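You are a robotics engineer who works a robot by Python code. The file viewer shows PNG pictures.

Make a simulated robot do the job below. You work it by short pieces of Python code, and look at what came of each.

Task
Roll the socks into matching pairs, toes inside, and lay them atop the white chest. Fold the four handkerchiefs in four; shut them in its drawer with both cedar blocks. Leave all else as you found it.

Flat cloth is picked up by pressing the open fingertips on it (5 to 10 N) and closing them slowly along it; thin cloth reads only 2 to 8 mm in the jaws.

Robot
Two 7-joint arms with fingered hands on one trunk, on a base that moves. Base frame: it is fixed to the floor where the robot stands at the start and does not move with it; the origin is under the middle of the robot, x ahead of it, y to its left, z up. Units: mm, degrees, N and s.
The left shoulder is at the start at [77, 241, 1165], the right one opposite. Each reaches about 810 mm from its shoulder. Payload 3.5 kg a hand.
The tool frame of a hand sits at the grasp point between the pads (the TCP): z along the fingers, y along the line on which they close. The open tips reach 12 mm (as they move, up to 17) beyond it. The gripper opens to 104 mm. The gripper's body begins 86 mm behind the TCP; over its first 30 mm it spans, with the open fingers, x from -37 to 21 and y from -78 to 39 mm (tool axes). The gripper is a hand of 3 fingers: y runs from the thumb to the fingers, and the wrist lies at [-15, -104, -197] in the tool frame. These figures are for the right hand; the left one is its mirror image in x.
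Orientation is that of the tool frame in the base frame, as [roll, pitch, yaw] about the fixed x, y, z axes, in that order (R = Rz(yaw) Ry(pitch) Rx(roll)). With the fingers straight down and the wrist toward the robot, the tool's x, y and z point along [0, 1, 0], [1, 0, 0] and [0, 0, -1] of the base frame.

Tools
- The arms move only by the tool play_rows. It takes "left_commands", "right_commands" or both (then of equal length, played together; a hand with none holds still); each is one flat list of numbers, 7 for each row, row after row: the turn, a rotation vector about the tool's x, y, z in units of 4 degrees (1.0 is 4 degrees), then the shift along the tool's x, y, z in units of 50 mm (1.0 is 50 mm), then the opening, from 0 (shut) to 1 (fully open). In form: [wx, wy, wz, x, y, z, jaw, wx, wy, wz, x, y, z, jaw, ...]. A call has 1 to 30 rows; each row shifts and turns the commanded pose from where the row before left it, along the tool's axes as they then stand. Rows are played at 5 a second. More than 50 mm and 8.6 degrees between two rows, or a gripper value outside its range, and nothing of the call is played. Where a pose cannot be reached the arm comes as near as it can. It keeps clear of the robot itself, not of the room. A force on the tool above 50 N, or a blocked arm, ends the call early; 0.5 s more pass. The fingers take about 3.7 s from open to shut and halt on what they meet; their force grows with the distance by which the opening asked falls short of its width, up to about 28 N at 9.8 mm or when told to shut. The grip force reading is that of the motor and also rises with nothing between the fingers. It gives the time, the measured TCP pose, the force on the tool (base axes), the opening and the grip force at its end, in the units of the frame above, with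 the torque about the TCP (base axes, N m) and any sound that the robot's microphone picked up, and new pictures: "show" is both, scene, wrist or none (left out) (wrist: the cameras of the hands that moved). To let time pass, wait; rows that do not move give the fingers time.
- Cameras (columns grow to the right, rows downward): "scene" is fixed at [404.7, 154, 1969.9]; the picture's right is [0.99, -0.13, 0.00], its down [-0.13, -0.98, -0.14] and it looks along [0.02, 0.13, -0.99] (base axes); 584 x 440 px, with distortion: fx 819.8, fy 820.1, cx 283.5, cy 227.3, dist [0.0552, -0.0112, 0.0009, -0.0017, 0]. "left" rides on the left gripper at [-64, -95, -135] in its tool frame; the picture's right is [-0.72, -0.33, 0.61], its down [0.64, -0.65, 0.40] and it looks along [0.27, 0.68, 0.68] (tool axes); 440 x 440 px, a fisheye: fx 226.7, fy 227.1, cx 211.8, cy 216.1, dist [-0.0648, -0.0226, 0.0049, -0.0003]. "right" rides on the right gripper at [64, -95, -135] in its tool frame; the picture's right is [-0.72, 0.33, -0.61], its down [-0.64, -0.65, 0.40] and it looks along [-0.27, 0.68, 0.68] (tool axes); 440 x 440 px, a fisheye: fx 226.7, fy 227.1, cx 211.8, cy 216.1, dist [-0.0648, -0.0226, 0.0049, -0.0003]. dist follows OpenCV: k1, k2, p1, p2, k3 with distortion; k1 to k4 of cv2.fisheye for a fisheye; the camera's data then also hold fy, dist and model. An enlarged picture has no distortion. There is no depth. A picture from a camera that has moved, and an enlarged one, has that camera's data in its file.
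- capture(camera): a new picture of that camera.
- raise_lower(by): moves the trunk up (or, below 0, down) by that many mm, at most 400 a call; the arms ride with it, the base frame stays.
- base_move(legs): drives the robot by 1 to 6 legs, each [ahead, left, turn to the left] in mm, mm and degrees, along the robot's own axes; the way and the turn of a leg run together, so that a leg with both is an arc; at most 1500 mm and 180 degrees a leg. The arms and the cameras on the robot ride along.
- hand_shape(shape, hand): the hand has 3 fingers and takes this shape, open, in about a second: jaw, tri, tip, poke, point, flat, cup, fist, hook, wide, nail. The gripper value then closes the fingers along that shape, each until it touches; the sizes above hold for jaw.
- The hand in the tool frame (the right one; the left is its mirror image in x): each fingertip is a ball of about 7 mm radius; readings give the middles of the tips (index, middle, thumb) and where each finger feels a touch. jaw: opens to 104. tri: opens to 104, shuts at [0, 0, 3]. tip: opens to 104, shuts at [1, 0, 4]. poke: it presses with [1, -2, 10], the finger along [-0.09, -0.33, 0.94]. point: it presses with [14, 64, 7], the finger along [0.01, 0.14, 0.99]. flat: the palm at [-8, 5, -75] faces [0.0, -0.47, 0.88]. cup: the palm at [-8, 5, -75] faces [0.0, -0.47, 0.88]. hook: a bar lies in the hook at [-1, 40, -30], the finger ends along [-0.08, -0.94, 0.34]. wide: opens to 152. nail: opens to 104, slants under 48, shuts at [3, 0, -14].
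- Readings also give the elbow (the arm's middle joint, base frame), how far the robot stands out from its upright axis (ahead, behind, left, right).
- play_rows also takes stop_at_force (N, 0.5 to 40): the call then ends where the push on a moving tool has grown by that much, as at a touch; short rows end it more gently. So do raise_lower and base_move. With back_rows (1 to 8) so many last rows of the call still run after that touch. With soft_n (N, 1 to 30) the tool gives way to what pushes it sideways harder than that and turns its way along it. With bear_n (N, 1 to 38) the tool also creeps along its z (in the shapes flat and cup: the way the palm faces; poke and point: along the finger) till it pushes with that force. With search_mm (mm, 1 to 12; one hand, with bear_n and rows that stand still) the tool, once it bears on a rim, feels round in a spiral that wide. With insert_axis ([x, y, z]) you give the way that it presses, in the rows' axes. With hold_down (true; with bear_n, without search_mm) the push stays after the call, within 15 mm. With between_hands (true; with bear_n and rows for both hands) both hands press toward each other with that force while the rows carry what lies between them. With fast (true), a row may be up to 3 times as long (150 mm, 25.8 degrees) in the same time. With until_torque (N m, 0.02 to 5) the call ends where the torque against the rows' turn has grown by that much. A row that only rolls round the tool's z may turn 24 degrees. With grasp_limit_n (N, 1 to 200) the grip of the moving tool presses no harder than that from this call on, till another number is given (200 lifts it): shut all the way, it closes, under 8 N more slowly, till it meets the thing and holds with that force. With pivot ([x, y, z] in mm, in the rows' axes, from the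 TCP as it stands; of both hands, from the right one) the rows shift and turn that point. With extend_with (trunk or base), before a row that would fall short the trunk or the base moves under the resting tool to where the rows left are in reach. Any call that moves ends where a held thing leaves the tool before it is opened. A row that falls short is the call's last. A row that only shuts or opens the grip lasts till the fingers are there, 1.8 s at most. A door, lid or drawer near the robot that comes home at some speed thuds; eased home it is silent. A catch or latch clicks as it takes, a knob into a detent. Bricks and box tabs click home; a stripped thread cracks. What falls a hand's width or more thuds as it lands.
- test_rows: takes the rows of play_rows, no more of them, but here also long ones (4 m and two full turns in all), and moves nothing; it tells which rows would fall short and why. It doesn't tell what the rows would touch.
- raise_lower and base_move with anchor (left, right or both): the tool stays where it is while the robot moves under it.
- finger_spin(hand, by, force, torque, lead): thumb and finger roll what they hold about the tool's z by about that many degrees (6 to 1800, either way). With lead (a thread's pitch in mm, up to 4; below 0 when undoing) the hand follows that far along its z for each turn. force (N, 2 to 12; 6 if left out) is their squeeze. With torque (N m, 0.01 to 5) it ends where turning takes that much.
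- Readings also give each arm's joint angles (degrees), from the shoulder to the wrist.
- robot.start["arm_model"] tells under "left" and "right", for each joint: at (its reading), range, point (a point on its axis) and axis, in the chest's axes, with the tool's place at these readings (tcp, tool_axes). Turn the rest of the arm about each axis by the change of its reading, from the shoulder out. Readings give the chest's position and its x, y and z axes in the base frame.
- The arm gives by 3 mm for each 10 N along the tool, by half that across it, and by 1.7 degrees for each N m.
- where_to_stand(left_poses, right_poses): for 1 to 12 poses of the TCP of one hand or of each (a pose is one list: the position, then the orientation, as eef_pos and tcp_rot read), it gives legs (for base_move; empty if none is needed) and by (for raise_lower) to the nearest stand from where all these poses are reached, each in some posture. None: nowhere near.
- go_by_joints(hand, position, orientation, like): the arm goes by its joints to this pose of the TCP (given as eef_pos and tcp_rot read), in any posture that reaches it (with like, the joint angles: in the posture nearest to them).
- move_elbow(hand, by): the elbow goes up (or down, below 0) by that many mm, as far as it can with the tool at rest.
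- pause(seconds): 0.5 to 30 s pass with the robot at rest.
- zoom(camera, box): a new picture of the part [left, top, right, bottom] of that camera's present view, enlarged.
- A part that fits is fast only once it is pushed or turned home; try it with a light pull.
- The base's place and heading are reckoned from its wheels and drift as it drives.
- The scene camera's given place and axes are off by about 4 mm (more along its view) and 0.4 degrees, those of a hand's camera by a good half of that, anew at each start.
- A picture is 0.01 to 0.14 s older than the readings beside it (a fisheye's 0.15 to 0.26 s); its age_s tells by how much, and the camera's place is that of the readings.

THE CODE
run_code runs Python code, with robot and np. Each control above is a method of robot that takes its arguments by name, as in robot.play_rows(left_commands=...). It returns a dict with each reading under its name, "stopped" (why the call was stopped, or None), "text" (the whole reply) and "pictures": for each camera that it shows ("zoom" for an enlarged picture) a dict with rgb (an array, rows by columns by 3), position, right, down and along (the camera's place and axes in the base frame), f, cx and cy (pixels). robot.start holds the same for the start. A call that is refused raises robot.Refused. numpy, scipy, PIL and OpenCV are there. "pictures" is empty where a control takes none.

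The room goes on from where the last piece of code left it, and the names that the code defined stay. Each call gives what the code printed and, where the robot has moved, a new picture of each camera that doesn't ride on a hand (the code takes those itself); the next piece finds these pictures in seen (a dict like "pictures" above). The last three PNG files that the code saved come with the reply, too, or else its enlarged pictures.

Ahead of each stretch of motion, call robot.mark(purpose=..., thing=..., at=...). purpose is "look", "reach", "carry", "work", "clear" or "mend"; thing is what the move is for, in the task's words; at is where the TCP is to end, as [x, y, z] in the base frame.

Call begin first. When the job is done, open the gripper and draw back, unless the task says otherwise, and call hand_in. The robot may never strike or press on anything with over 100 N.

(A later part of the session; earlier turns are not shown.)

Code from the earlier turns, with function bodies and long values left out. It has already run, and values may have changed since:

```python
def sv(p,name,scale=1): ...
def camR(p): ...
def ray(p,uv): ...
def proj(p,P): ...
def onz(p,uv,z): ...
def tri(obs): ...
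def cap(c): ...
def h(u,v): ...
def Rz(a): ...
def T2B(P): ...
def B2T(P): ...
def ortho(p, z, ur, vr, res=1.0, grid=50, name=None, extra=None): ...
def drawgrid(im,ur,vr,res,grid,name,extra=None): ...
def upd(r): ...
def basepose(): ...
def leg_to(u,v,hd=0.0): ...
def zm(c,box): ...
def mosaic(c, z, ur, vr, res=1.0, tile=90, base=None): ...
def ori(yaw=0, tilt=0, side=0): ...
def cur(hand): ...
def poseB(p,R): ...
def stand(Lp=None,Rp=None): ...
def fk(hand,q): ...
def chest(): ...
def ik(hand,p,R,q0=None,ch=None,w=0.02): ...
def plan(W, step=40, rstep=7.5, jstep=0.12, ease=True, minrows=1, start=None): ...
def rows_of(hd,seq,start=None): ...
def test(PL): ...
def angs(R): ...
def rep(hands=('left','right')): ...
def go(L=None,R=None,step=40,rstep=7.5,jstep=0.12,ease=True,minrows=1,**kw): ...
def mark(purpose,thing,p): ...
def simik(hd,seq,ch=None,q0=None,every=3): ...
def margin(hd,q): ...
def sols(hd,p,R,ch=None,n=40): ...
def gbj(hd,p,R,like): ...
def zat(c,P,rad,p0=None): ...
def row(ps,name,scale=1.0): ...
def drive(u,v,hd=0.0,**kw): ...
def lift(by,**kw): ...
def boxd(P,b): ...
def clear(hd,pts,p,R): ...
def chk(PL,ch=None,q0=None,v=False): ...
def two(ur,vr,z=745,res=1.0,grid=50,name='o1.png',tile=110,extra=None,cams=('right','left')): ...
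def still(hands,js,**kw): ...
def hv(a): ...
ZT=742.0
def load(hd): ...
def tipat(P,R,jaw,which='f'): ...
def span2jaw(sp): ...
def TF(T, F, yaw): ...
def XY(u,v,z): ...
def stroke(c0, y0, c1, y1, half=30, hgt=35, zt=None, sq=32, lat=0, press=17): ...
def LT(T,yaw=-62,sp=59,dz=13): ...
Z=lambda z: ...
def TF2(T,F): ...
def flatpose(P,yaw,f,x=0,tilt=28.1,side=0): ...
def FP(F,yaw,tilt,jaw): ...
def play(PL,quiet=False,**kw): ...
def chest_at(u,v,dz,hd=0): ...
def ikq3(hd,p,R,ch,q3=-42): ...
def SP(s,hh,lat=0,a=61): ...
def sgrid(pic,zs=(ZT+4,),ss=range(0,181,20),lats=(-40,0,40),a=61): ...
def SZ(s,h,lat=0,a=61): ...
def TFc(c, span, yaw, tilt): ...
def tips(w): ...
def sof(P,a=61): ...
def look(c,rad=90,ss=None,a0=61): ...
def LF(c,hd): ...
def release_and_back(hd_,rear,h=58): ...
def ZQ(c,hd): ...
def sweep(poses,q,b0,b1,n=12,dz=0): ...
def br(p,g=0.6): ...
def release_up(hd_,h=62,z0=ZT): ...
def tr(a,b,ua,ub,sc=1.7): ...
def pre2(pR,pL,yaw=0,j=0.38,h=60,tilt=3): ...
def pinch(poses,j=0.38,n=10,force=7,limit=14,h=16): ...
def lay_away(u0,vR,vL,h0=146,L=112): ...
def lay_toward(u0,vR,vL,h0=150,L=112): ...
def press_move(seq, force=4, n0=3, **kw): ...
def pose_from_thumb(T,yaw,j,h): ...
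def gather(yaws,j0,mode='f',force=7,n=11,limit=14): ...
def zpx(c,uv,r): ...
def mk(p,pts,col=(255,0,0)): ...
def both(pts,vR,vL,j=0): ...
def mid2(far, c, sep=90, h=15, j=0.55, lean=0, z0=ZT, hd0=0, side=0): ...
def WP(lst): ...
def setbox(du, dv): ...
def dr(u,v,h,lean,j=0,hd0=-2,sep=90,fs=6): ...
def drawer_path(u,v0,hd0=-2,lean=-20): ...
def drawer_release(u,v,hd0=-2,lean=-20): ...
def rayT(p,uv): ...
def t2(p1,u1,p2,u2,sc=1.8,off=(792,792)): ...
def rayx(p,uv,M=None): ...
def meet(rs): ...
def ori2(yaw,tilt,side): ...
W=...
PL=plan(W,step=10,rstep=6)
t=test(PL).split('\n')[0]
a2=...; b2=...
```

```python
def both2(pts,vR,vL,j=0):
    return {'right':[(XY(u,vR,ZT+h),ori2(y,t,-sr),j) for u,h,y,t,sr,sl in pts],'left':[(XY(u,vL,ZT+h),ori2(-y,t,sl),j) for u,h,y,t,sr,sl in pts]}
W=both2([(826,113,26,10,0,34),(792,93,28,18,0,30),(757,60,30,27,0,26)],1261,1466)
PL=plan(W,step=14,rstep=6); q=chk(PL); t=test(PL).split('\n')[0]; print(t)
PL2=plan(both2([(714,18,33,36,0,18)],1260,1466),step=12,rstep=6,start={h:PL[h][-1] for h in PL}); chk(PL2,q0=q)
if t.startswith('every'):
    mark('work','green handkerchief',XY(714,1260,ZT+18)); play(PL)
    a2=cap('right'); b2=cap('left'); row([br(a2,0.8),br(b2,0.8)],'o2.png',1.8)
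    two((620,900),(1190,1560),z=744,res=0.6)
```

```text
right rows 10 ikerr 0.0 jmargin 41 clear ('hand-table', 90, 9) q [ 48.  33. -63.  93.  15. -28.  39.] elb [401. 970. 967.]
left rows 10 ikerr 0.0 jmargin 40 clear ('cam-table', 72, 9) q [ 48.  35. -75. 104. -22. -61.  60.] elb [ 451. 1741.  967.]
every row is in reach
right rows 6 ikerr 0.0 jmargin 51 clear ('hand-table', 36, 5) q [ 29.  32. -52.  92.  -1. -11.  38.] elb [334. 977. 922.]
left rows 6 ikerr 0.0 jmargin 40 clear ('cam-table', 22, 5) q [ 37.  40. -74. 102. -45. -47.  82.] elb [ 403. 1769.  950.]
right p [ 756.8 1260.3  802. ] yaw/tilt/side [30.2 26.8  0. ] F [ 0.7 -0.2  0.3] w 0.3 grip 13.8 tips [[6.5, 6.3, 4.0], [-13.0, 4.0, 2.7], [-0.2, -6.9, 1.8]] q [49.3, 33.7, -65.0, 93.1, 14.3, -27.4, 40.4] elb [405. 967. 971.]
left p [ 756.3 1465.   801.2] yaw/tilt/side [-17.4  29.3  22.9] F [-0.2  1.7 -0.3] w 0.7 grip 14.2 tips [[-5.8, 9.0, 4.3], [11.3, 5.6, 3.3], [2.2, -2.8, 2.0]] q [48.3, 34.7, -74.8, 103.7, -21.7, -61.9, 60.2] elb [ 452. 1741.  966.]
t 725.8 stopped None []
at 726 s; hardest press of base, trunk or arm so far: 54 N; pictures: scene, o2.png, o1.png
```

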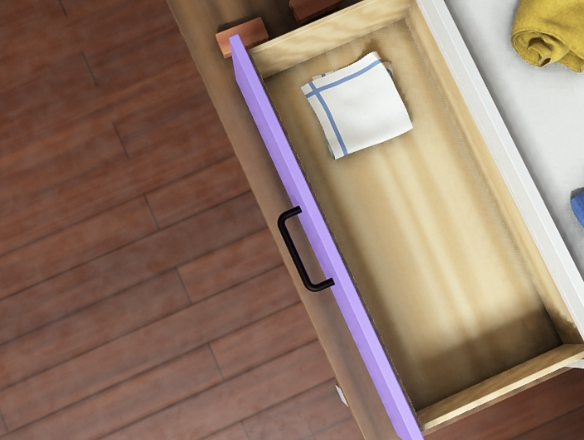

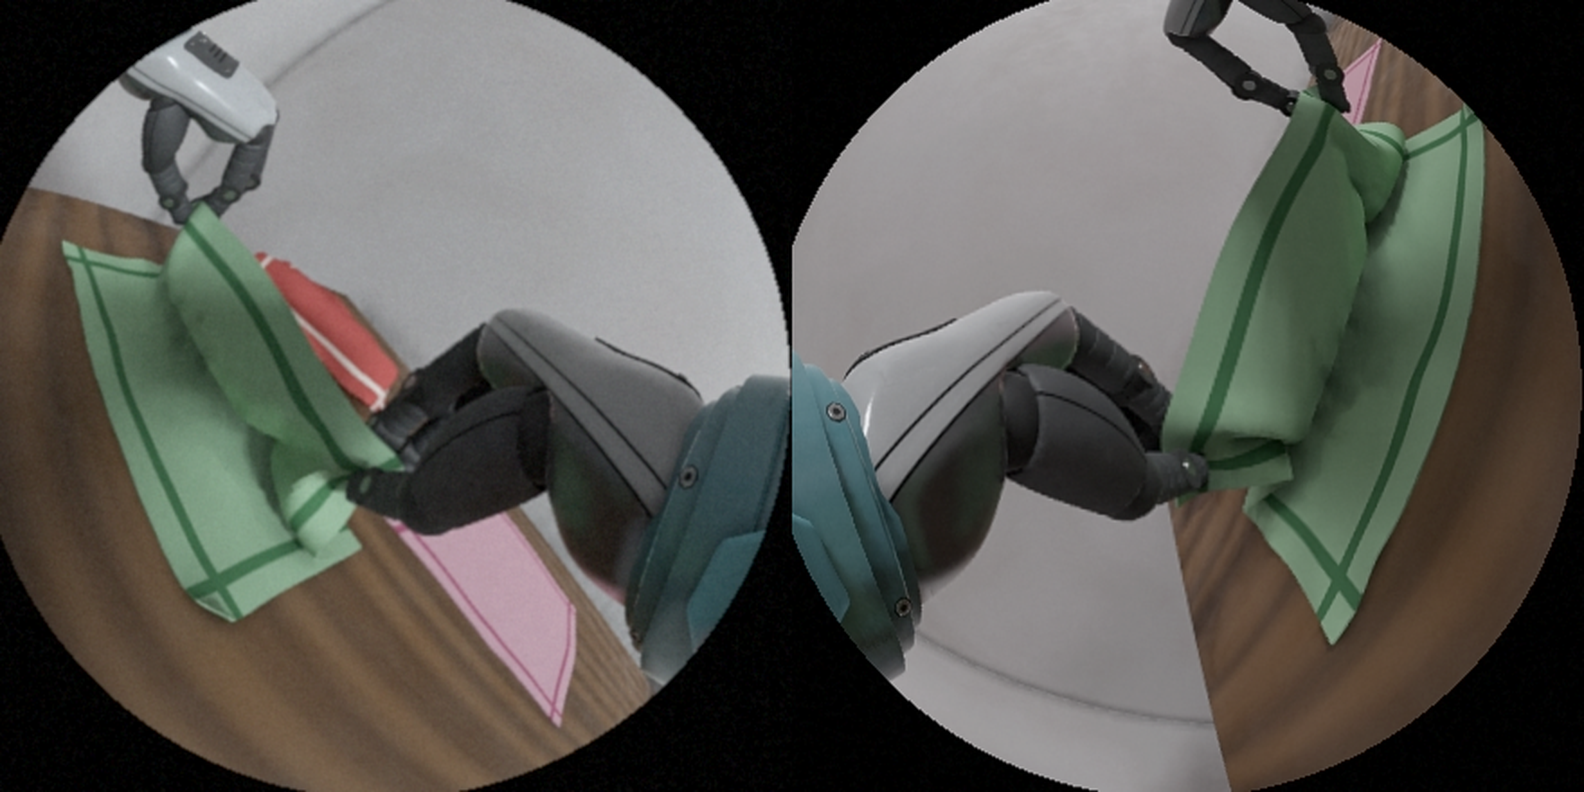

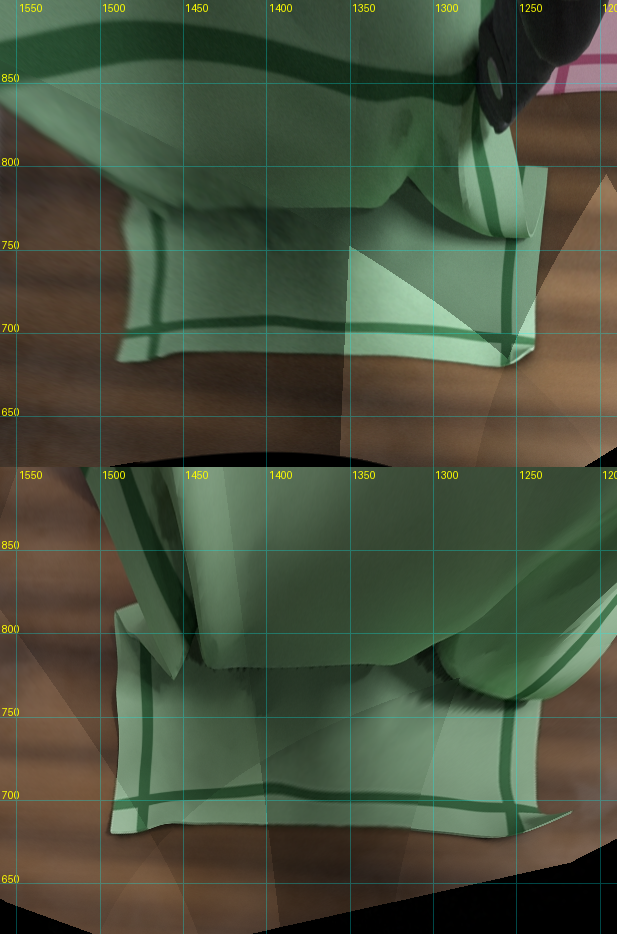

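```python
PL=plan(both2([(728,36,32,32,0,18),(706,18,33,35,0,12)],1259,1466),step=10,rstep=6); chk(PL)
play(PL)
a2=cap('right'); b2=cap('left'); row([br(a2,0.8),br(b2,0.8)],'o2.png',1.8)
two((620,900),(1190,1560),z=746,res=0.6)
```

```text
right rows 8 ikerr 0.0 jmargin 49 clear ('hand-table', 38, 7) q [ 29.  33. -53.  94.  -3. -13.  41.] elb [332. 971. 924.]
left rows 8 ikerr 0.0 jmargin 39 clear ('cam-table', 33, 7) q [ 36.  43. -72. 104. -42. -40.  84.] elb [ 399. 1782.  957.]
right p [ 706.6 1259.2  759.8] yaw/tilt/side [32.8 34.9  0.1] F [ 0.7 -0.1  0.8] w 0.3 grip 13.6 tips [[6.5, 6.3, 4.0], [-13.0, 4.0, 2.7], [-0.2, -6.9, 1.8]] q [29.4, 33.1, -52.9, 94.3, -3.1, -13.1, 41.4] elb [333. 971. 924.]
left p [ 706.5 1465.9  760. ] yaw/tilt/side [-25.9  35.6   9.6] F [-0.4  0.6 -0.4] w 0.7 grip 14.2 tips [[-6.1, 7.8, 4.0], [10.4, 6.3, 2.2], [2.2, -2.8, 2.0]] q [36.5, 43.2, -73.0, 104.1, -41.9, -40.7, 84.5] elb [ 401. 1782.  958.]
t 728.2 stopped None []
at 728 s; hardest press of base, trunk or arm so far: 54 N; pictures: scene, o2.png, o1.png
```

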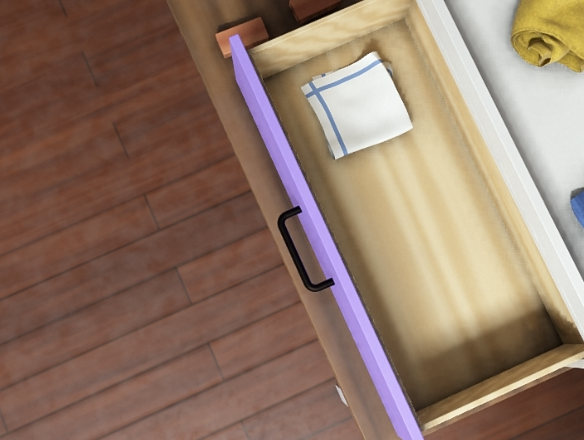

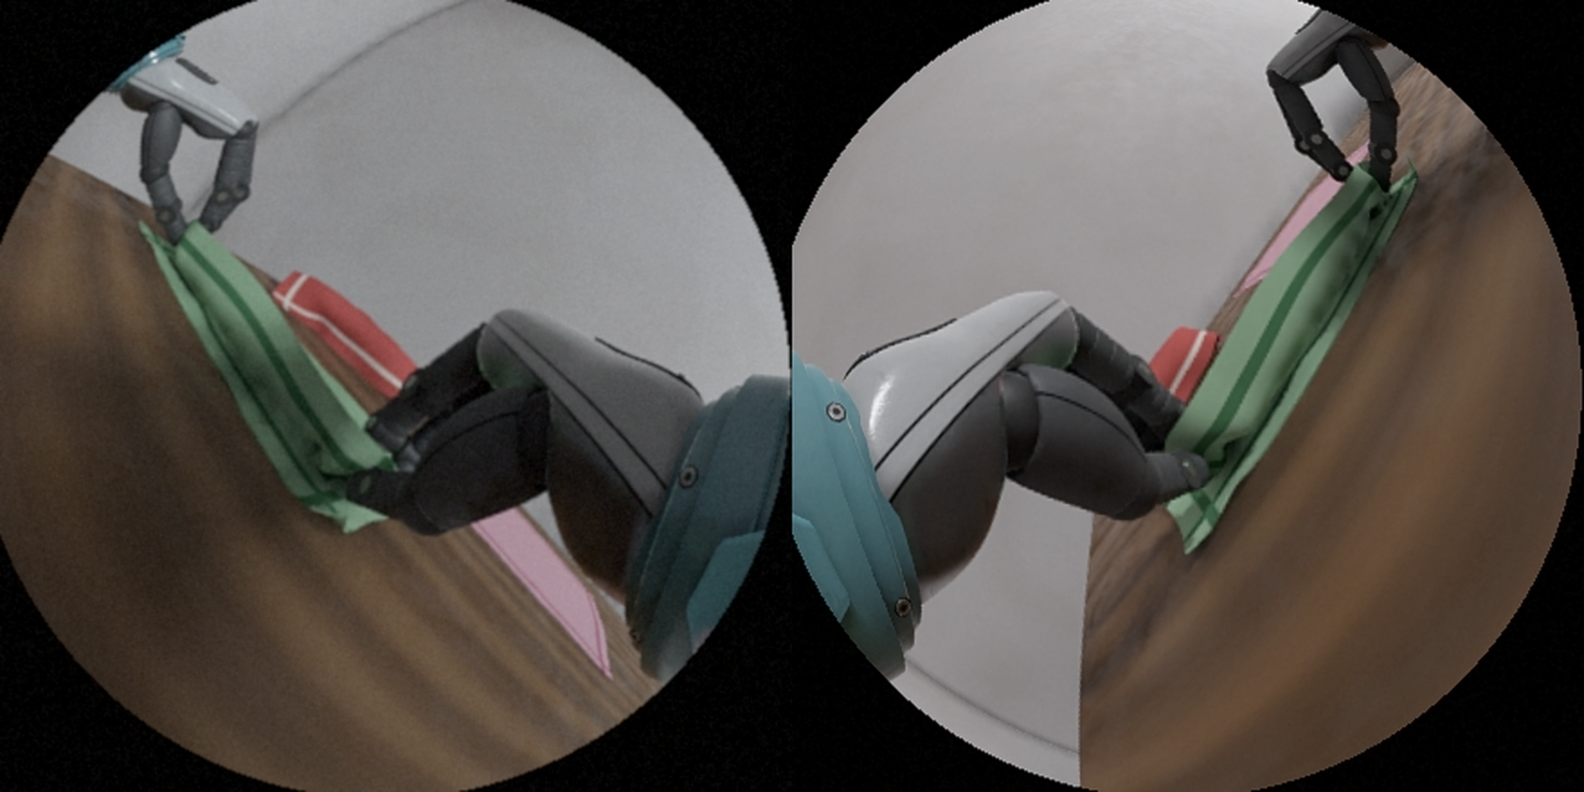

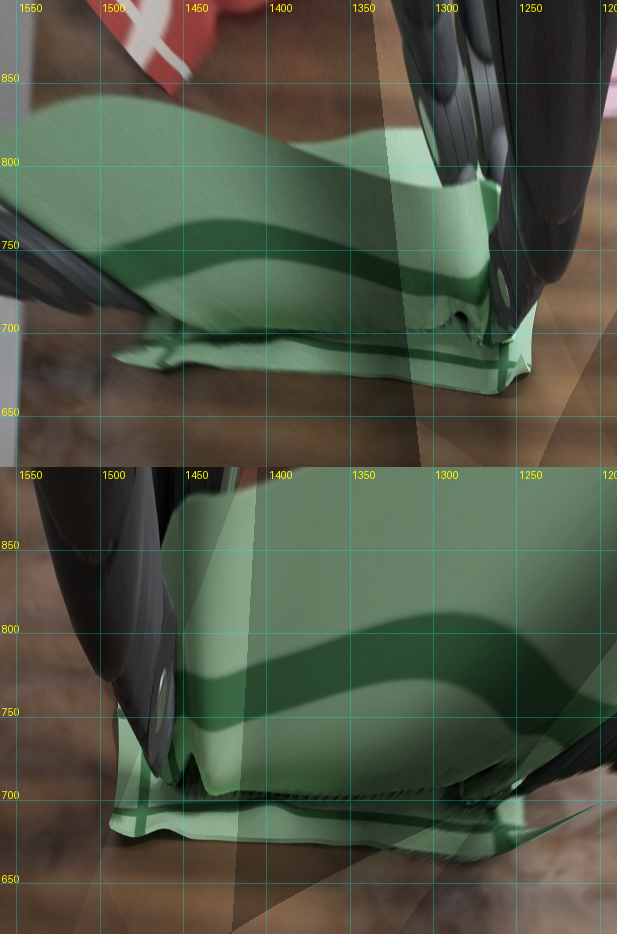

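```python
W={'right':[],'left':[]}
for du,dh,j,t,sl in ((-12,2,0.16,35,12),(-30,9,0.28,33,10),(-36,45,0.3,24,6),(-20,130,0.34,8,0)):
    w=both2([(706+du,18+dh,34,t,0,sl)],1257,1468,j)
    for h in W: W[h]+=w[h]
PL=plan(W,step=22,rstep=6,jstep=0.05); chk(PL); t=test(PL).split('\n')[0]; print(t)
if t.startswith('every'):
    mark('clear','green handkerchief',XY(686,1257,ZT+148)); play(PL)
    a2=cap('right'); b2=cap('left'); row([br(a2,0.8),br(b2,0.8)],'o2.png',1.8)
    two((620,900),(1190,1560),z=746,res=0.6)
```

```text
right rows 13 ikerr 0.0 jmargin 28 clear ('hand-table', 38, 0) q [ 62.  38. -63. 113.  43. -62.  31.] elb [ 432.  942. 1025.]
left rows 13 ikerr 0.0 jmargin 20 clear ('cam-table', 33, 0) q [ 74.  52. -80. 121.  40. -56.  49.] elb [ 476. 1811. 1084.]
every row is in reach
right p [ 685.3 1257.5  889.9] yaw/tilt/side [34.1  8.  -0.2] F [0.7 0.3 0.3] w 34.6 grip 0.1 tips [[6.0, 24.6, 4.2], [-11.1, 24.7, 4.0], [0.2, -25.7, 2.2]] q [65.3, 39.6, -67.6, 113.8, 42.9, -60.3, 33.2] elb [ 436.  938. 1037.]
left p [ 685.9 1467.4  891. ] yaw/tilt/side [-34.1   7.9   0.2] F [-0.4  0.6 -0.1] w 35.0 grip 0.0 tips [[-5.8, 24.1, 4.3], [10.8, 23.6, 3.8], [-0.1, -25.1, 3.4]] q [73.8, 51.8, -79.5, 121.6, 39.9, -56.4, 48.2] elb [ 476. 1810. 1082.]
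t 731.5 stopped None []
at 732 s; hardest press of base, trunk or arm so far: 54 N; pictures: scene, o2.png, o1.png
```

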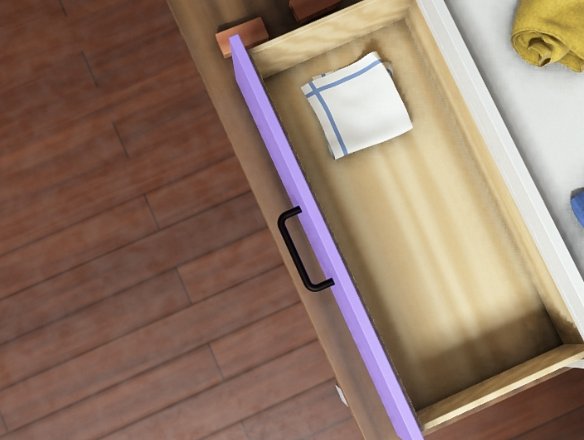

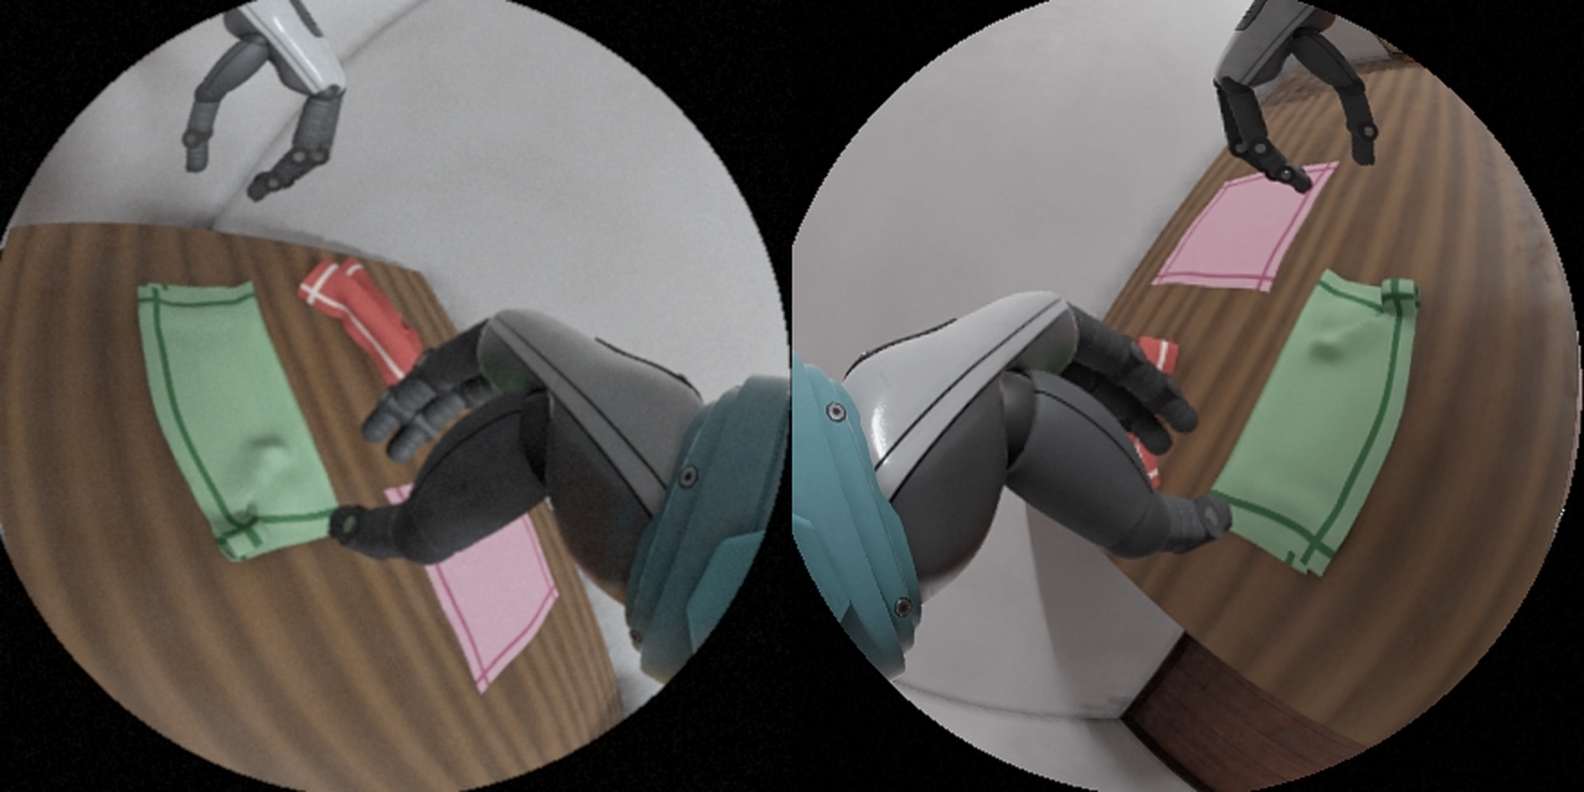

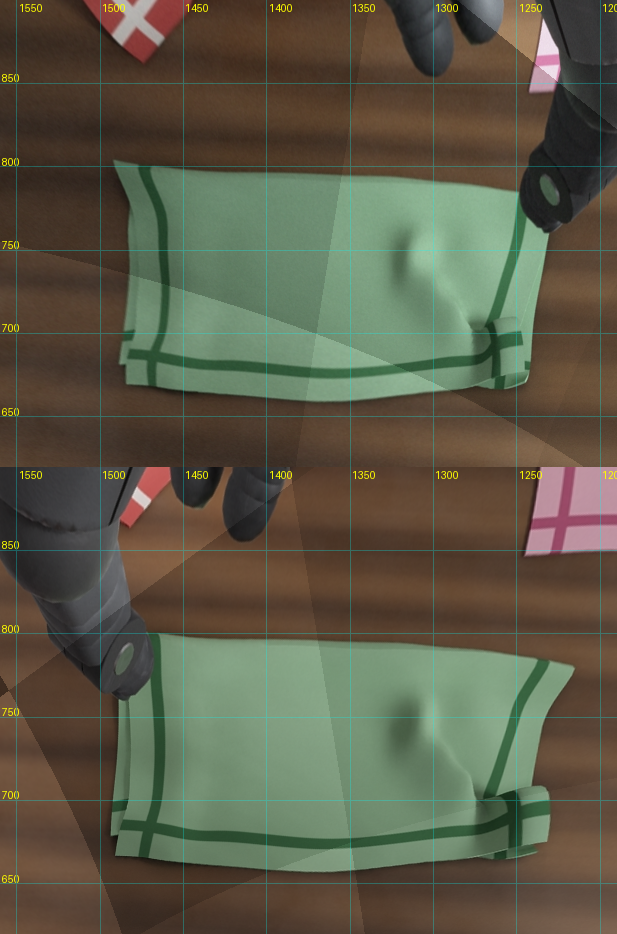

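```python
c=(728,1364); hd0=-2
m1=mid2('right',c,sep=130,h=95,j=0.5,hd0=hd0); m2=mid2('right',c,sep=90,h=45,j=0.55,hd0=hd0); m3=mid2('right',c,sep=90,h=16,j=0.55,hd0=hd0)
m0={'right':(XY(765,1290,ZT+140),ori(65,4),0.42),'left':(XY(668,1435,ZT+140),ori(-68,4),0.42)}
PL=plan(WP([m0,m1,m2,m3]),step=25,rstep=7,jstep=0.06); chk(PL); print(test(PL).split('\n')[0])
```

```text
right rows 14 ikerr 14.2 jmargin 9 clear ('hand-table', 68, 13) q [ 75. -12. -65.  11.  95. -60. -84.] elb [ 510. 1192. 1058.]
left rows 14 ikerr 0.0 jmargin 23 clear ('hand-table', 68, 13) q [ 71.  23. -85.  74.  94. -49. -49.] elb [ 531. 1678. 1031.]
right hand would fall short: row 9, 10, 14 (row 9: the arm is stretched; short by 6.0 mm and 1.0 degrees; the last pose is in reach with the trunk moved by -100.0 mm; with extend_with the robot looks for a place from which the rows are in reach)
at 732 s; hardest press of base, trunk or arm so far: 54 N; pictures: scene
```

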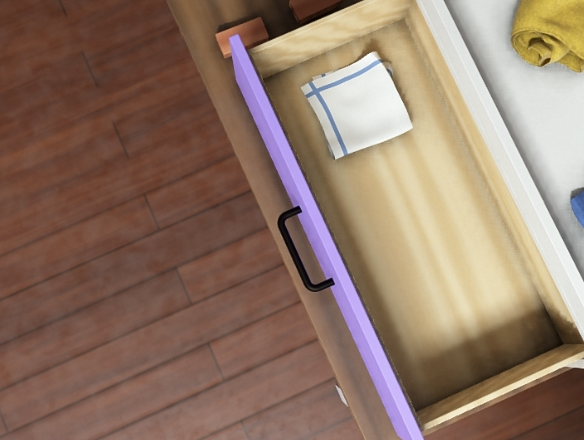

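```python
mark('reach','green handkerchief',XY(773,1364,ZT+16))
drive(220,1368,-3)
m0={'right':(XY(778,1300,ZT+135),ori(65,4),0.42),'left':(XY(690,1430,ZT+135),ori(-68,4),0.42)}
m1=mid2('right',c,sep=110,h=85,j=0.5,hd0=hd0)
PL=plan(WP([m0,m1,m2]),step=25,rstep=7,jstep=0.06); chk(PL); t=test(PL).split('\n')[0]; print(t)
if t.startswith('every'):
    play(PL); two((620,860),(1190,1540),z=746,res=0.6)
```

```text
base [ 219.98 1367.23] -3.0999999999999996 stopped None
right rows 12 ikerr 0.0 jmargin 29 clear ('hand-table', 97, 11) q [ 70.   6. -70.  51.  89. -62. -59.] elb [ 555. 1104. 1029.]
left rows 12 ikerr 0.0 jmargin 23 clear ('hand-table', 97, 11) q [ 74.  28. -89.  90.  88. -47. -36.] elb [ 569. 1707. 1048.]
every row is in reach
right p [ 772.5 1363.   787.7] yaw/tilt/side [88.1  0.1  0. ] F [0.4 0.6 0.2] w 55.6 grip 0.1 tips [[6.0, 34.4, 4.2], [-10.7, 35.1, 3.9], [-0.3, -37.1, 2.9]] q [70.7, 5.9, -70.9, 50.7, 90.0, -61.3, -59.1] elb [ 555. 1105. 1031.]
left p [ 682.3 1365.3  787.1] yaw/tilt/side [-92.    0.2  -0.1] F [-0.3  0.8 -0.2] w 56.0 grip 0.1 tips [[-6.6, 35.6, 3.9], [10.3, 35.3, 4.6], [0.8, -36.0, 3.3]] q [74.5, 28.3, -90.0, 89.5, 89.4, -46.1, -35.9] elb [ 569. 1707. 1050.]
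t 735.6 stopped None []
at 736 s; hardest press of base, trunk or arm so far: 54 N; pictures: scene, o1.png
```

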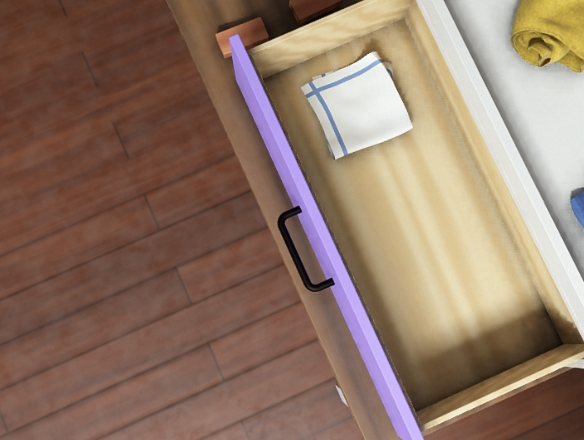

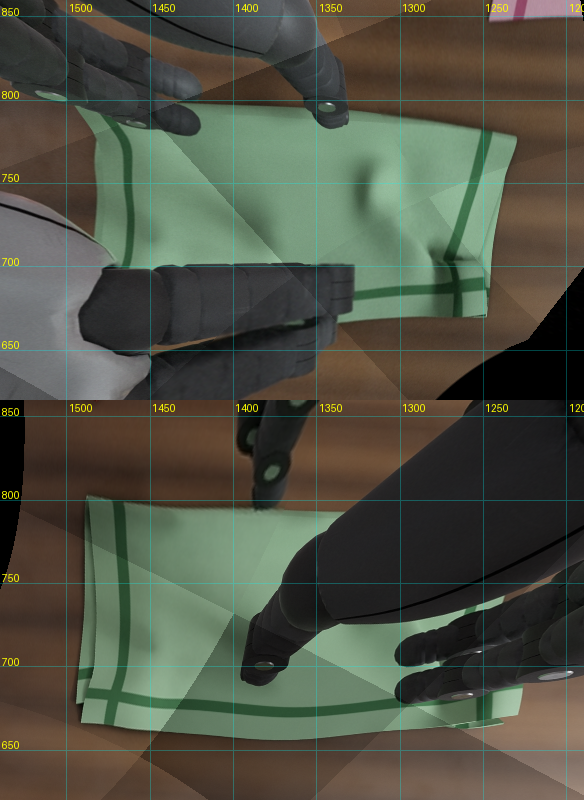

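```python
c=(732,1362.5)
PL=plan(WP([mid2('right',c,sep=87,h=16,j=0.55,hd0=hd0)]),step=12); t=test(PL).split('\n')[0]; print(t)
if t.startswith('every'):
    play(PL,quiet=True)
    mark('work','green handkerchief',XY(775,1361,ZT+10))
    gather({'right':88,'left':-92},0.55,mode='c',n=12)
    a2=cap('right'); b2=cap('left'); row([br(a2,0.8),br(b2,0.8)],'o1.png',1.8)
```

```text
every row is in reach
right p [ 775.  1360.9  752.5] yaw/tilt/side [88.1  0.3  0. ] F [-1.2  0.4  7.2] w 11.5 grip 14.0 tips [[6.4, 9.8, 2.8], [-10.8, 10.5, 2.7], [1.7, -6.6, 1.1]] q [68.4, 1.8, -69.5, 40.4, 90.8, -59.7, -67.6] elb [ 550. 1126. 1021.]
left p [ 689.  1362.8  752. ] yaw/tilt/side [-92.   -0.    0.2] F [ 0.7 -0.1  7.8] w 10.8 grip 13.9 tips [[-5.8, 11.0, 2.8], [10.8, 10.6, 3.3], [-0.9, -3.9, -0.8]] q [71.7, 25.3, -91.4, 82.5, 90.8, -43.3, -41.5] elb [ 566. 1692. 1035.]
t 741.0 stopped None []
at 741 s; hardest press of base, trunk or arm so far: 54 N; pictures: scene, o1.png
```

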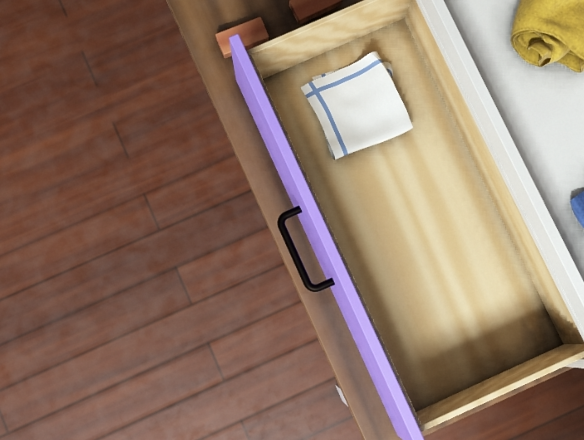

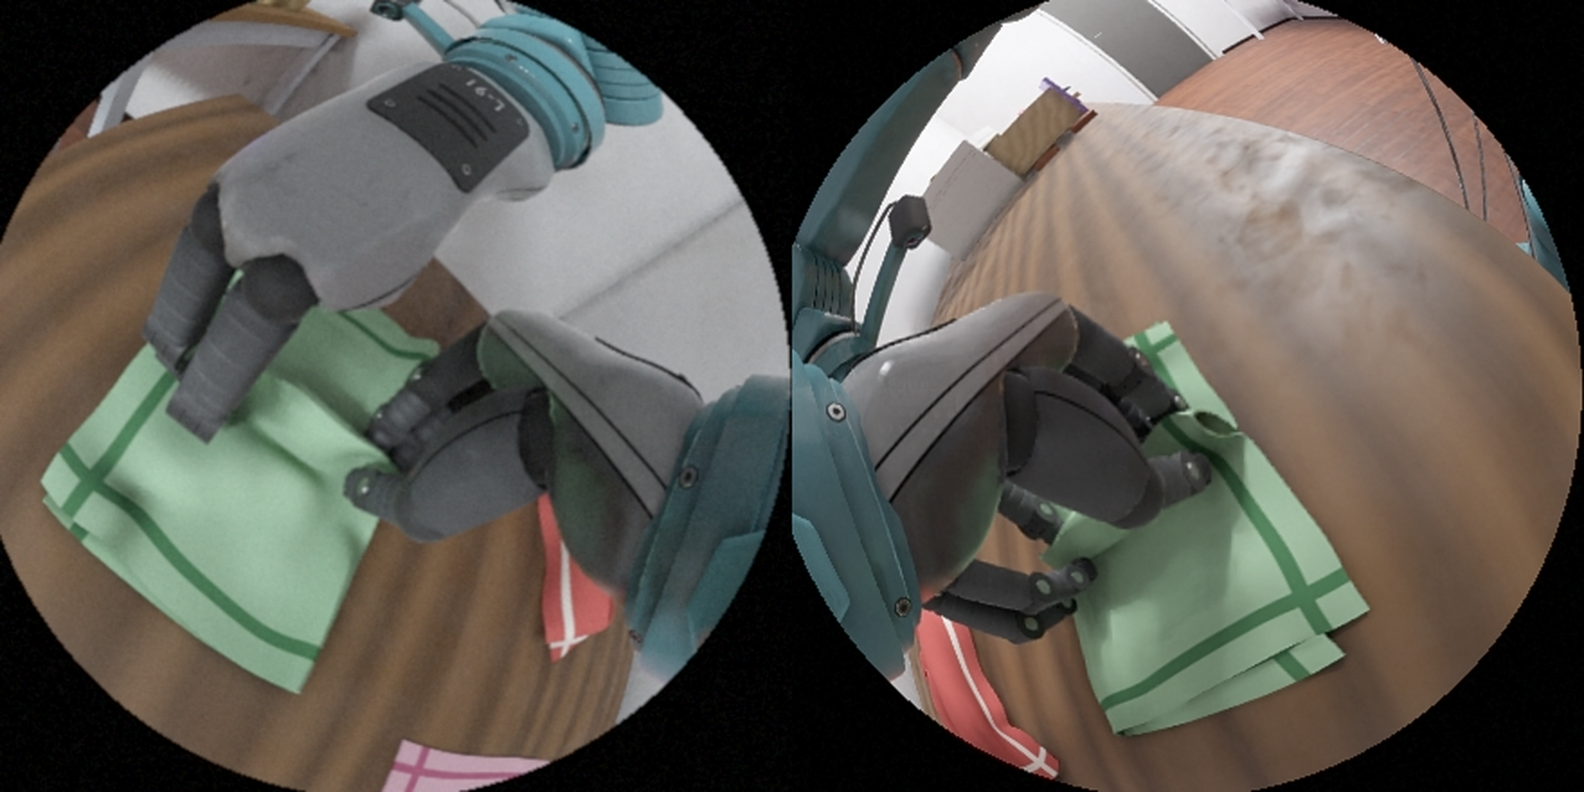

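```python
mark('carry','green handkerchief',XY(738,1362,1035))
PL=plan(WP([mid2('right',c,sep=87,h=35,j=0,hd0=hd0),mid2('right',(724,1362.5),sep=87,h=140,j=0,hd0=hd0)]),step=16); t=test(PL).split('\n')[0]; print(t)
play(PL)
a2=cap('right'); b2=cap('left'); row([br(a2,0.8),br(b2,0.8)],'o1.png',1.8)
```

```text
every row is in reach
right p [ 767.6 1362.   879. ] yaw/tilt/side [87.8 -0.3 -0.2] F [0.1 0.6 0.4] w 3.8 grip 13.9 tips [[7.7, 8.2, 3.3], [-10.2, 7.0, 4.4], [1.7, -6.2, 2.1]] q [77.7, 11.2, -69.6, 65.2, 89.5, -67.7, -45.8] elb [ 566. 1076. 1066.]
left p [ 680.7 1365.7  878. ] yaw/tilt/side [-92.   -0.4   0.1] F [ 0.1  0.8 -0.6] w 7.3 grip 13.9 tips [[-4.8, 11.1, 3.1], [11.4, 10.7, 3.6], [0.0, -3.2, 0.9]] q [84.4, 31.1, -87.7, 98.6, 92.6, -53.0, -27.3] elb [ 580. 1721. 1099.]
t 743.6 stopped None []
at 744 s; hardest press of base, trunk or arm so far: 54 N; pictures: scene, o1.png
```

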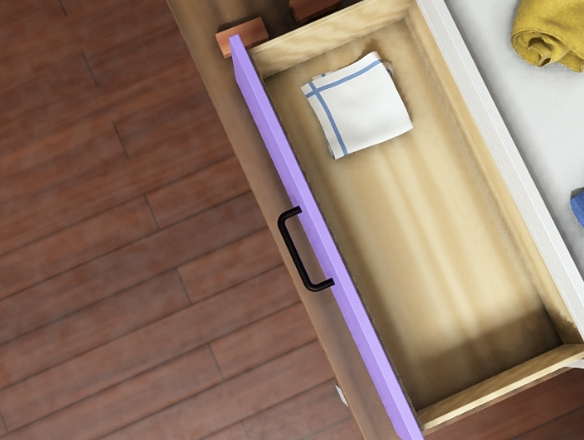

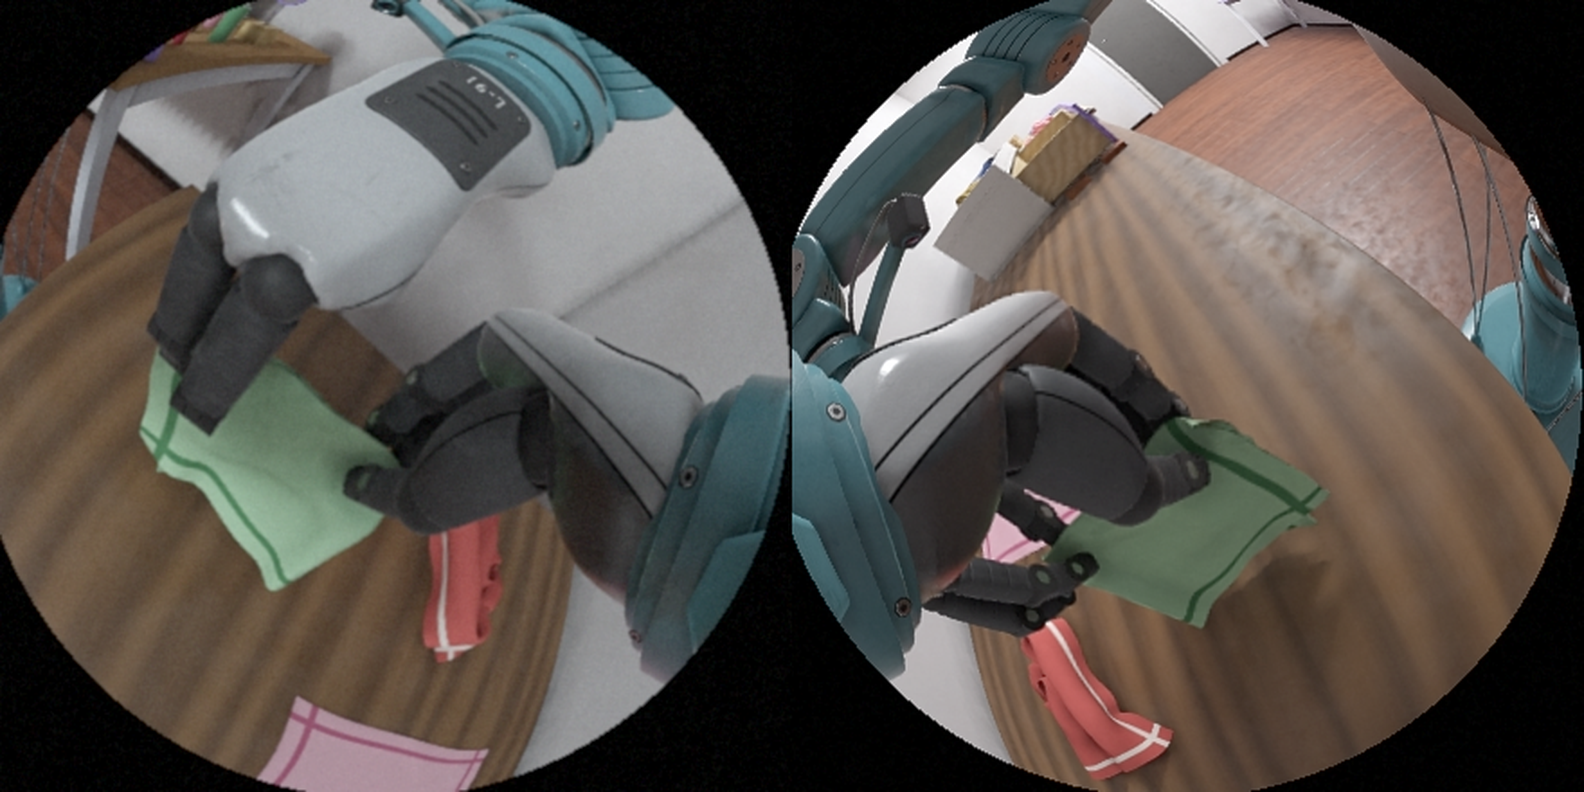

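```python
PL=plan(WP([mid2('right',(692,1364),sep=87,h=1035-ZT,j=0,hd0=-3)]),step=25); q=chk(PL); t=test(PL).split('\n')[0]; print(t)
sweep({h:PL[h][-1] for h in PL},q,(220,1367,-3.1),(186,262,-2))
ch=chest_at(186,235,0,-2)
def drawer_path(u,v0,hd0=-2,lean=-20):
    d=hv(hd0-90)
    pts=[(0,160,0),(8,112,-3),(28,97,-6),(60,79,-10),(95,54,-15),(122,31,-18),(135,20,-20)]
    return WP([dr(u+s*d[0],v0+s*d[1],h,l*(lean/-20),hd0=hd0,sep=87) for s,h,l in pts])
st={h:(x[0],x[1],0) for h,x in mid2('right',(660,262),sep=87,h=1035-ZT,j=0,hd0=-2).items()}
PL2=plan(drawer_path(660,267),step=14,start=st); chk(PL2,ch=ch,q0=q)
```

```text
right rows 8 ikerr 0.0 jmargin 35 clear ('hand-table', 203, 0) q [ 91.  15. -64.  79.  95. -79. -29.] elb [ 578. 1054. 1137.]
left rows 8 ikerr 0.0 jmargin 36 clear ('hand-table', 202, 0) q [100.  33. -79. 108. 104. -65. -16.] elb [ 584. 1730. 1177.]
every row is in reach
right sweep ('hand-chest', 131, np.float64(0.91)) end [ 701.  267. 1035.]
left sweep ('hand-chest', 176, np.float64(0.91)) end [ 614.  270. 1035.]
right rows 26 ikerr 0.0 jmargin 35 clear ('fore-front', -16, 25) q [ 53.  33. -57.  75. 107. -56. -81.] elb [ 446. -158.  983.]
left rows 26 ikerr 0.0 jmargin 21 clear ('cam-front', 9, 25) q [ 82.  -2. -99.  74.  79. -61. -13.] elb [ 557.  426. 1073.]
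at 746 s; hardest press of base, trunk or arm so far: 54 N; pictures: scene
```

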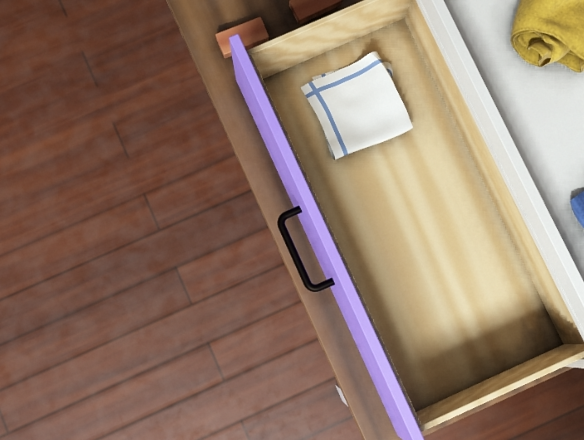

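```python
for bu,bv,dz,ln in ((186,235,0,-10),(186,235,0,0),(186,290,0,-12),(186,180,0,-12),(215,260,0,-12),(215,260,40,-12),(230,260,60,-15)):
    print(bu,bv,dz,ln); ch=chest_at(bu,bv,dz,-2)
    PL2=plan(drawer_path(660,267,lean=ln),step=30,start=st); chk(PL2,ch=ch,q0=q)
```

```text
186 235 0 -10
right rows 13 ikerr 0.0 jmargin 35 clear ('fore-front', 8, 12) q [ 59.  34. -65.  80.  97. -54. -66.] elb [ 460. -160. 1002.]
left rows 13 ikerr 0.0 jmargin 29 clear ('cam-front', 2, 12) q [ 79.   6. -96.  81.  78. -53. -15.] elb [ 556.  465. 1059.]
186 235 0 0
right rows 13 ikerr 0.0 jmargin 35 clear ('fore2-chest', 22, 12) q [ 65.  32. -72.  83.  86. -56. -53.] elb [ 478. -153. 1020.]
left rows 13 ikerr 0.0 jmargin 33 clear ('cam-front', -4, 12) q [ 76.  12. -94.  85.  79. -45. -20.] elb [ 548.  498. 1042.]
186 290 0 -12
right rows 13 ikerr 0.0 jmargin 37 clear ('fore-front', 5, 12) q [ 56.  39. -59.  78. 103. -58. -76.] elb [ 441. -129. 1003.]
left rows 13 ikerr 0.0 jmargin 16 clear ('cam-front', 3, 12) q [ 80.  -7. -98.  67.  82. -54. -16.] elb [ 548.  454. 1066.]
186 180 0 -12
right rows 13 ikerr 0.0 jmargin 26 clear ('fore-front', 5, 12) q [ 60.  27. -67.  79.  94. -50. -63.] elb [ 474. -186.  996.]
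left rows 13 ikerr 0.0 jmargin 30 clear ('cam-front', 3, 12) q [ 79.  15. -95.  90.  77. -55. -15.] elb [ 553.  457. 1060.]
215 260 0 -12
right rows 13 ikerr 0.0 jmargin 38 clear ('fore-front', 7, 12) q [ 55.  41. -63.  88. 100. -52. -68.] elb [ 462. -167. 1003.]
left rows 13 ikerr 0.0 jmargin 24 clear ('cam-front', 3, 12) q [ 80.   1. -98.  82.  75. -54.  -7.] elb [ 583.  464. 1061.]
215 260 40 -12
right rows 13 ikerr 0.0 jmargin 41 clear ('fore2-chest', 19, 11) q [ 51.  35. -63.  77. 102. -52. -78.] elb [ 453. -143. 1027.]
left rows 13 ikerr 0.0 jmargin 22 clear ('cam-front', 3, 12) q [  73.   -1. -100.   72.   76.  -51.  -15.] elb [ 558.  452. 1082.]
230 260 60 -15
right rows 13 ikerr 0.0 jmargin 43 clear ('fore2-chest', 18, 11) q [ 46.  34. -61.  73. 106. -52. -85.] elb [ 452. -138. 1035.]
left rows 13 ikerr 0.0 jmargin 19 clear ('cam-front', 5, 12) q [  70.   -4. -101.   69.   75.  -52.  -14.] elb [ 559.  438. 1094.]
at 746 s; hardest press of base, trunk or arm so far: 54 N; pictures: none, as the robot has not moved
```

```python
mark('carry','green handkerchief',XY(701,262,1035))
play(PL,quiet=True)
drive(192,255,-2)
rep()
two((480,840),(-180,460),z=766,res=1.0,name='o1.png')
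s=cap('scene'); row([s],'o2.png',1.6)
```

```text
base [180.41 245.69] -2.9000000000000004 stopped None
left p [ 610.4  247.1 1034.8] yaw/tilt/side [-93.    0.1   0. ] F [ 0.9  0.2 -0.1] w 7.3 grip 14.1 tips [[-4.8, 11.1, 3.1], [11.4, 10.7, 3.6], [0.0, -3.2, 0.9]] q [99.7, 33.3, -78.1, 107.7, 104.2, -65.7, -16.4] elb [ 545.  610. 1175.]
right p [ 697.1  241.3 1034. ] yaw/tilt/side [87.2 -0.1  0.3] F [-0.4  0.5  0.2] w 3.1 grip 14.5 tips [[5.5, 8.9, 4.1], [-10.5, 7.9, 3.3], [1.7, -6.2, 2.1]] q [90.2, 14.6, -62.8, 78.6, 94.2, -80.1, -28.9] elb [ 539.  -64. 1133.]
t 754.0 stopped None []
at 756 s; hardest press of base, trunk or arm so far: 54 N; pictures: scene, o1.png, o2.png
```

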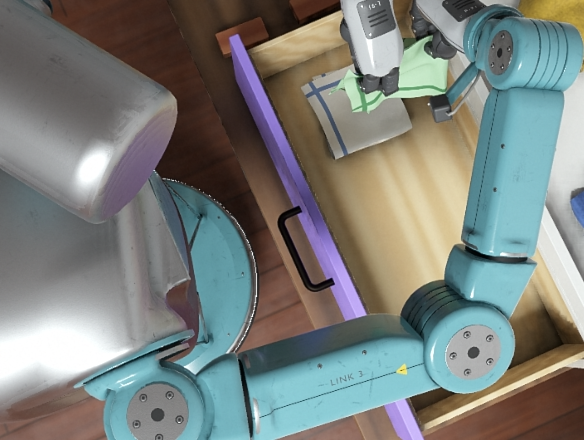

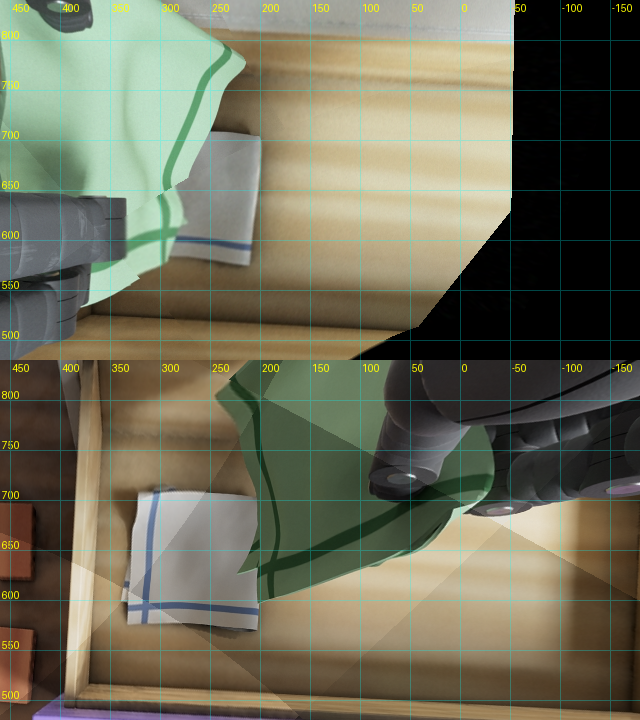

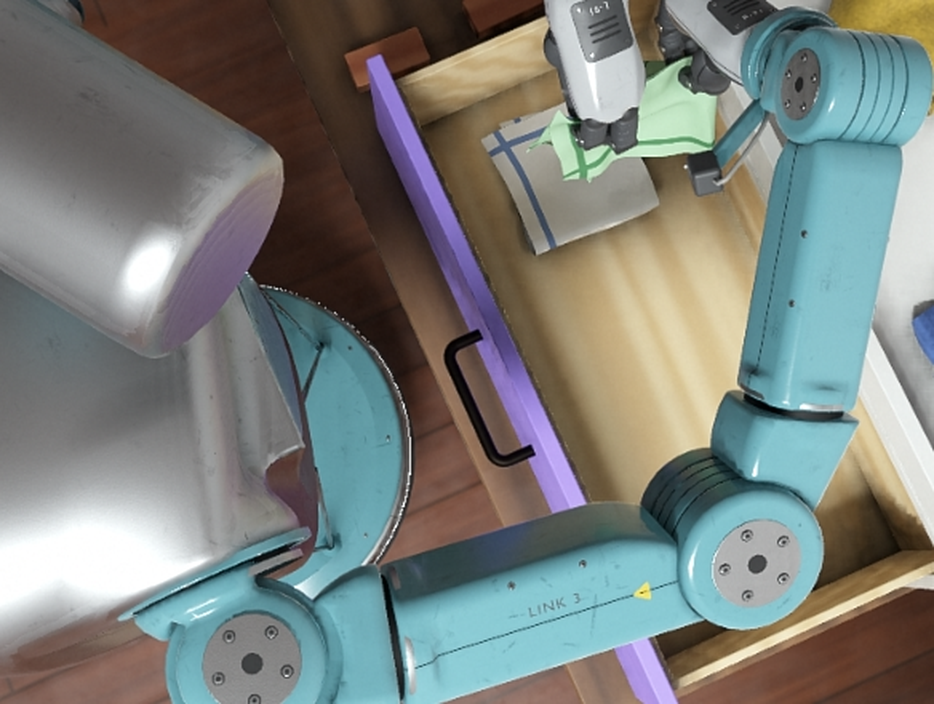

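```python
two((460,600),(-50,420),z=916,res=0.7,name='o1.png',cams=('left',))
two((690,860),(50,450),z=968,res=0.7,name='o2.png',cams=('right',))
```

```text
at 759 s; hardest press of base, trunk or arm so far: 54 N; pictures: o1.png, o2.png
```

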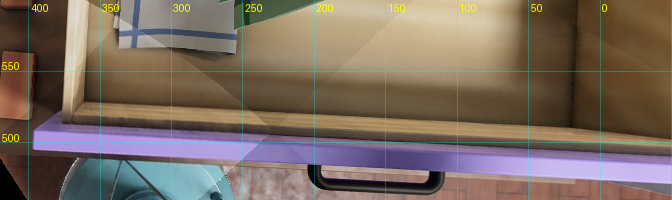

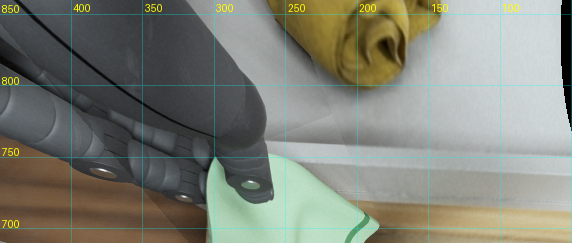

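```python
setbox(-41,-37)
for ln in (-20,-12,-8):
    PL=plan(drawer_path(641,257,hd0=-2.7,lean=ln),step=14); print(ln); chk(PL)
print(test(PL).split('\n')[0])
```

```text
-20
right rows 26 ikerr 0.0 jmargin 36 clear ('fore-front', -16, 25) q [ 51.  36. -56.  79. 107. -56. -81.] elb [ 421. -164.  983.]
left rows 26 ikerr 0.0 jmargin 19 clear ('cam-front', 12, 25) q [ 82.  -4. -99.  74.  78. -61. -10.] elb [ 552.  421. 1072.]
-12
right rows 26 ikerr 0.0 jmargin 36 clear ('fore-front', 3, 25) q [ 55.  37. -62.  83.  99. -54. -69.] elb [ 432. -167.  998.]
left rows 26 ikerr 0.0 jmargin 25 clear ('cam-front', 8, 25) q [ 80.   2. -97.  80.  76. -55. -11.] elb [ 554.  452. 1061.]
-8
right rows 26 ikerr 0.0 jmargin 36 clear ('fore-front', 12, 25) q [ 58.  37. -65.  85.  94. -54. -64.] elb [ 439. -167. 1005.]
left rows 26 ikerr 0.0 jmargin 28 clear ('cam-front', 6, 25) q [ 78.   5. -96.  83.  76. -51. -12.] elb [ 552.  467. 1055.]
every row is in reach
at 762 s; hardest press of base, trunk or arm so far: 54 N; pictures: scene
```

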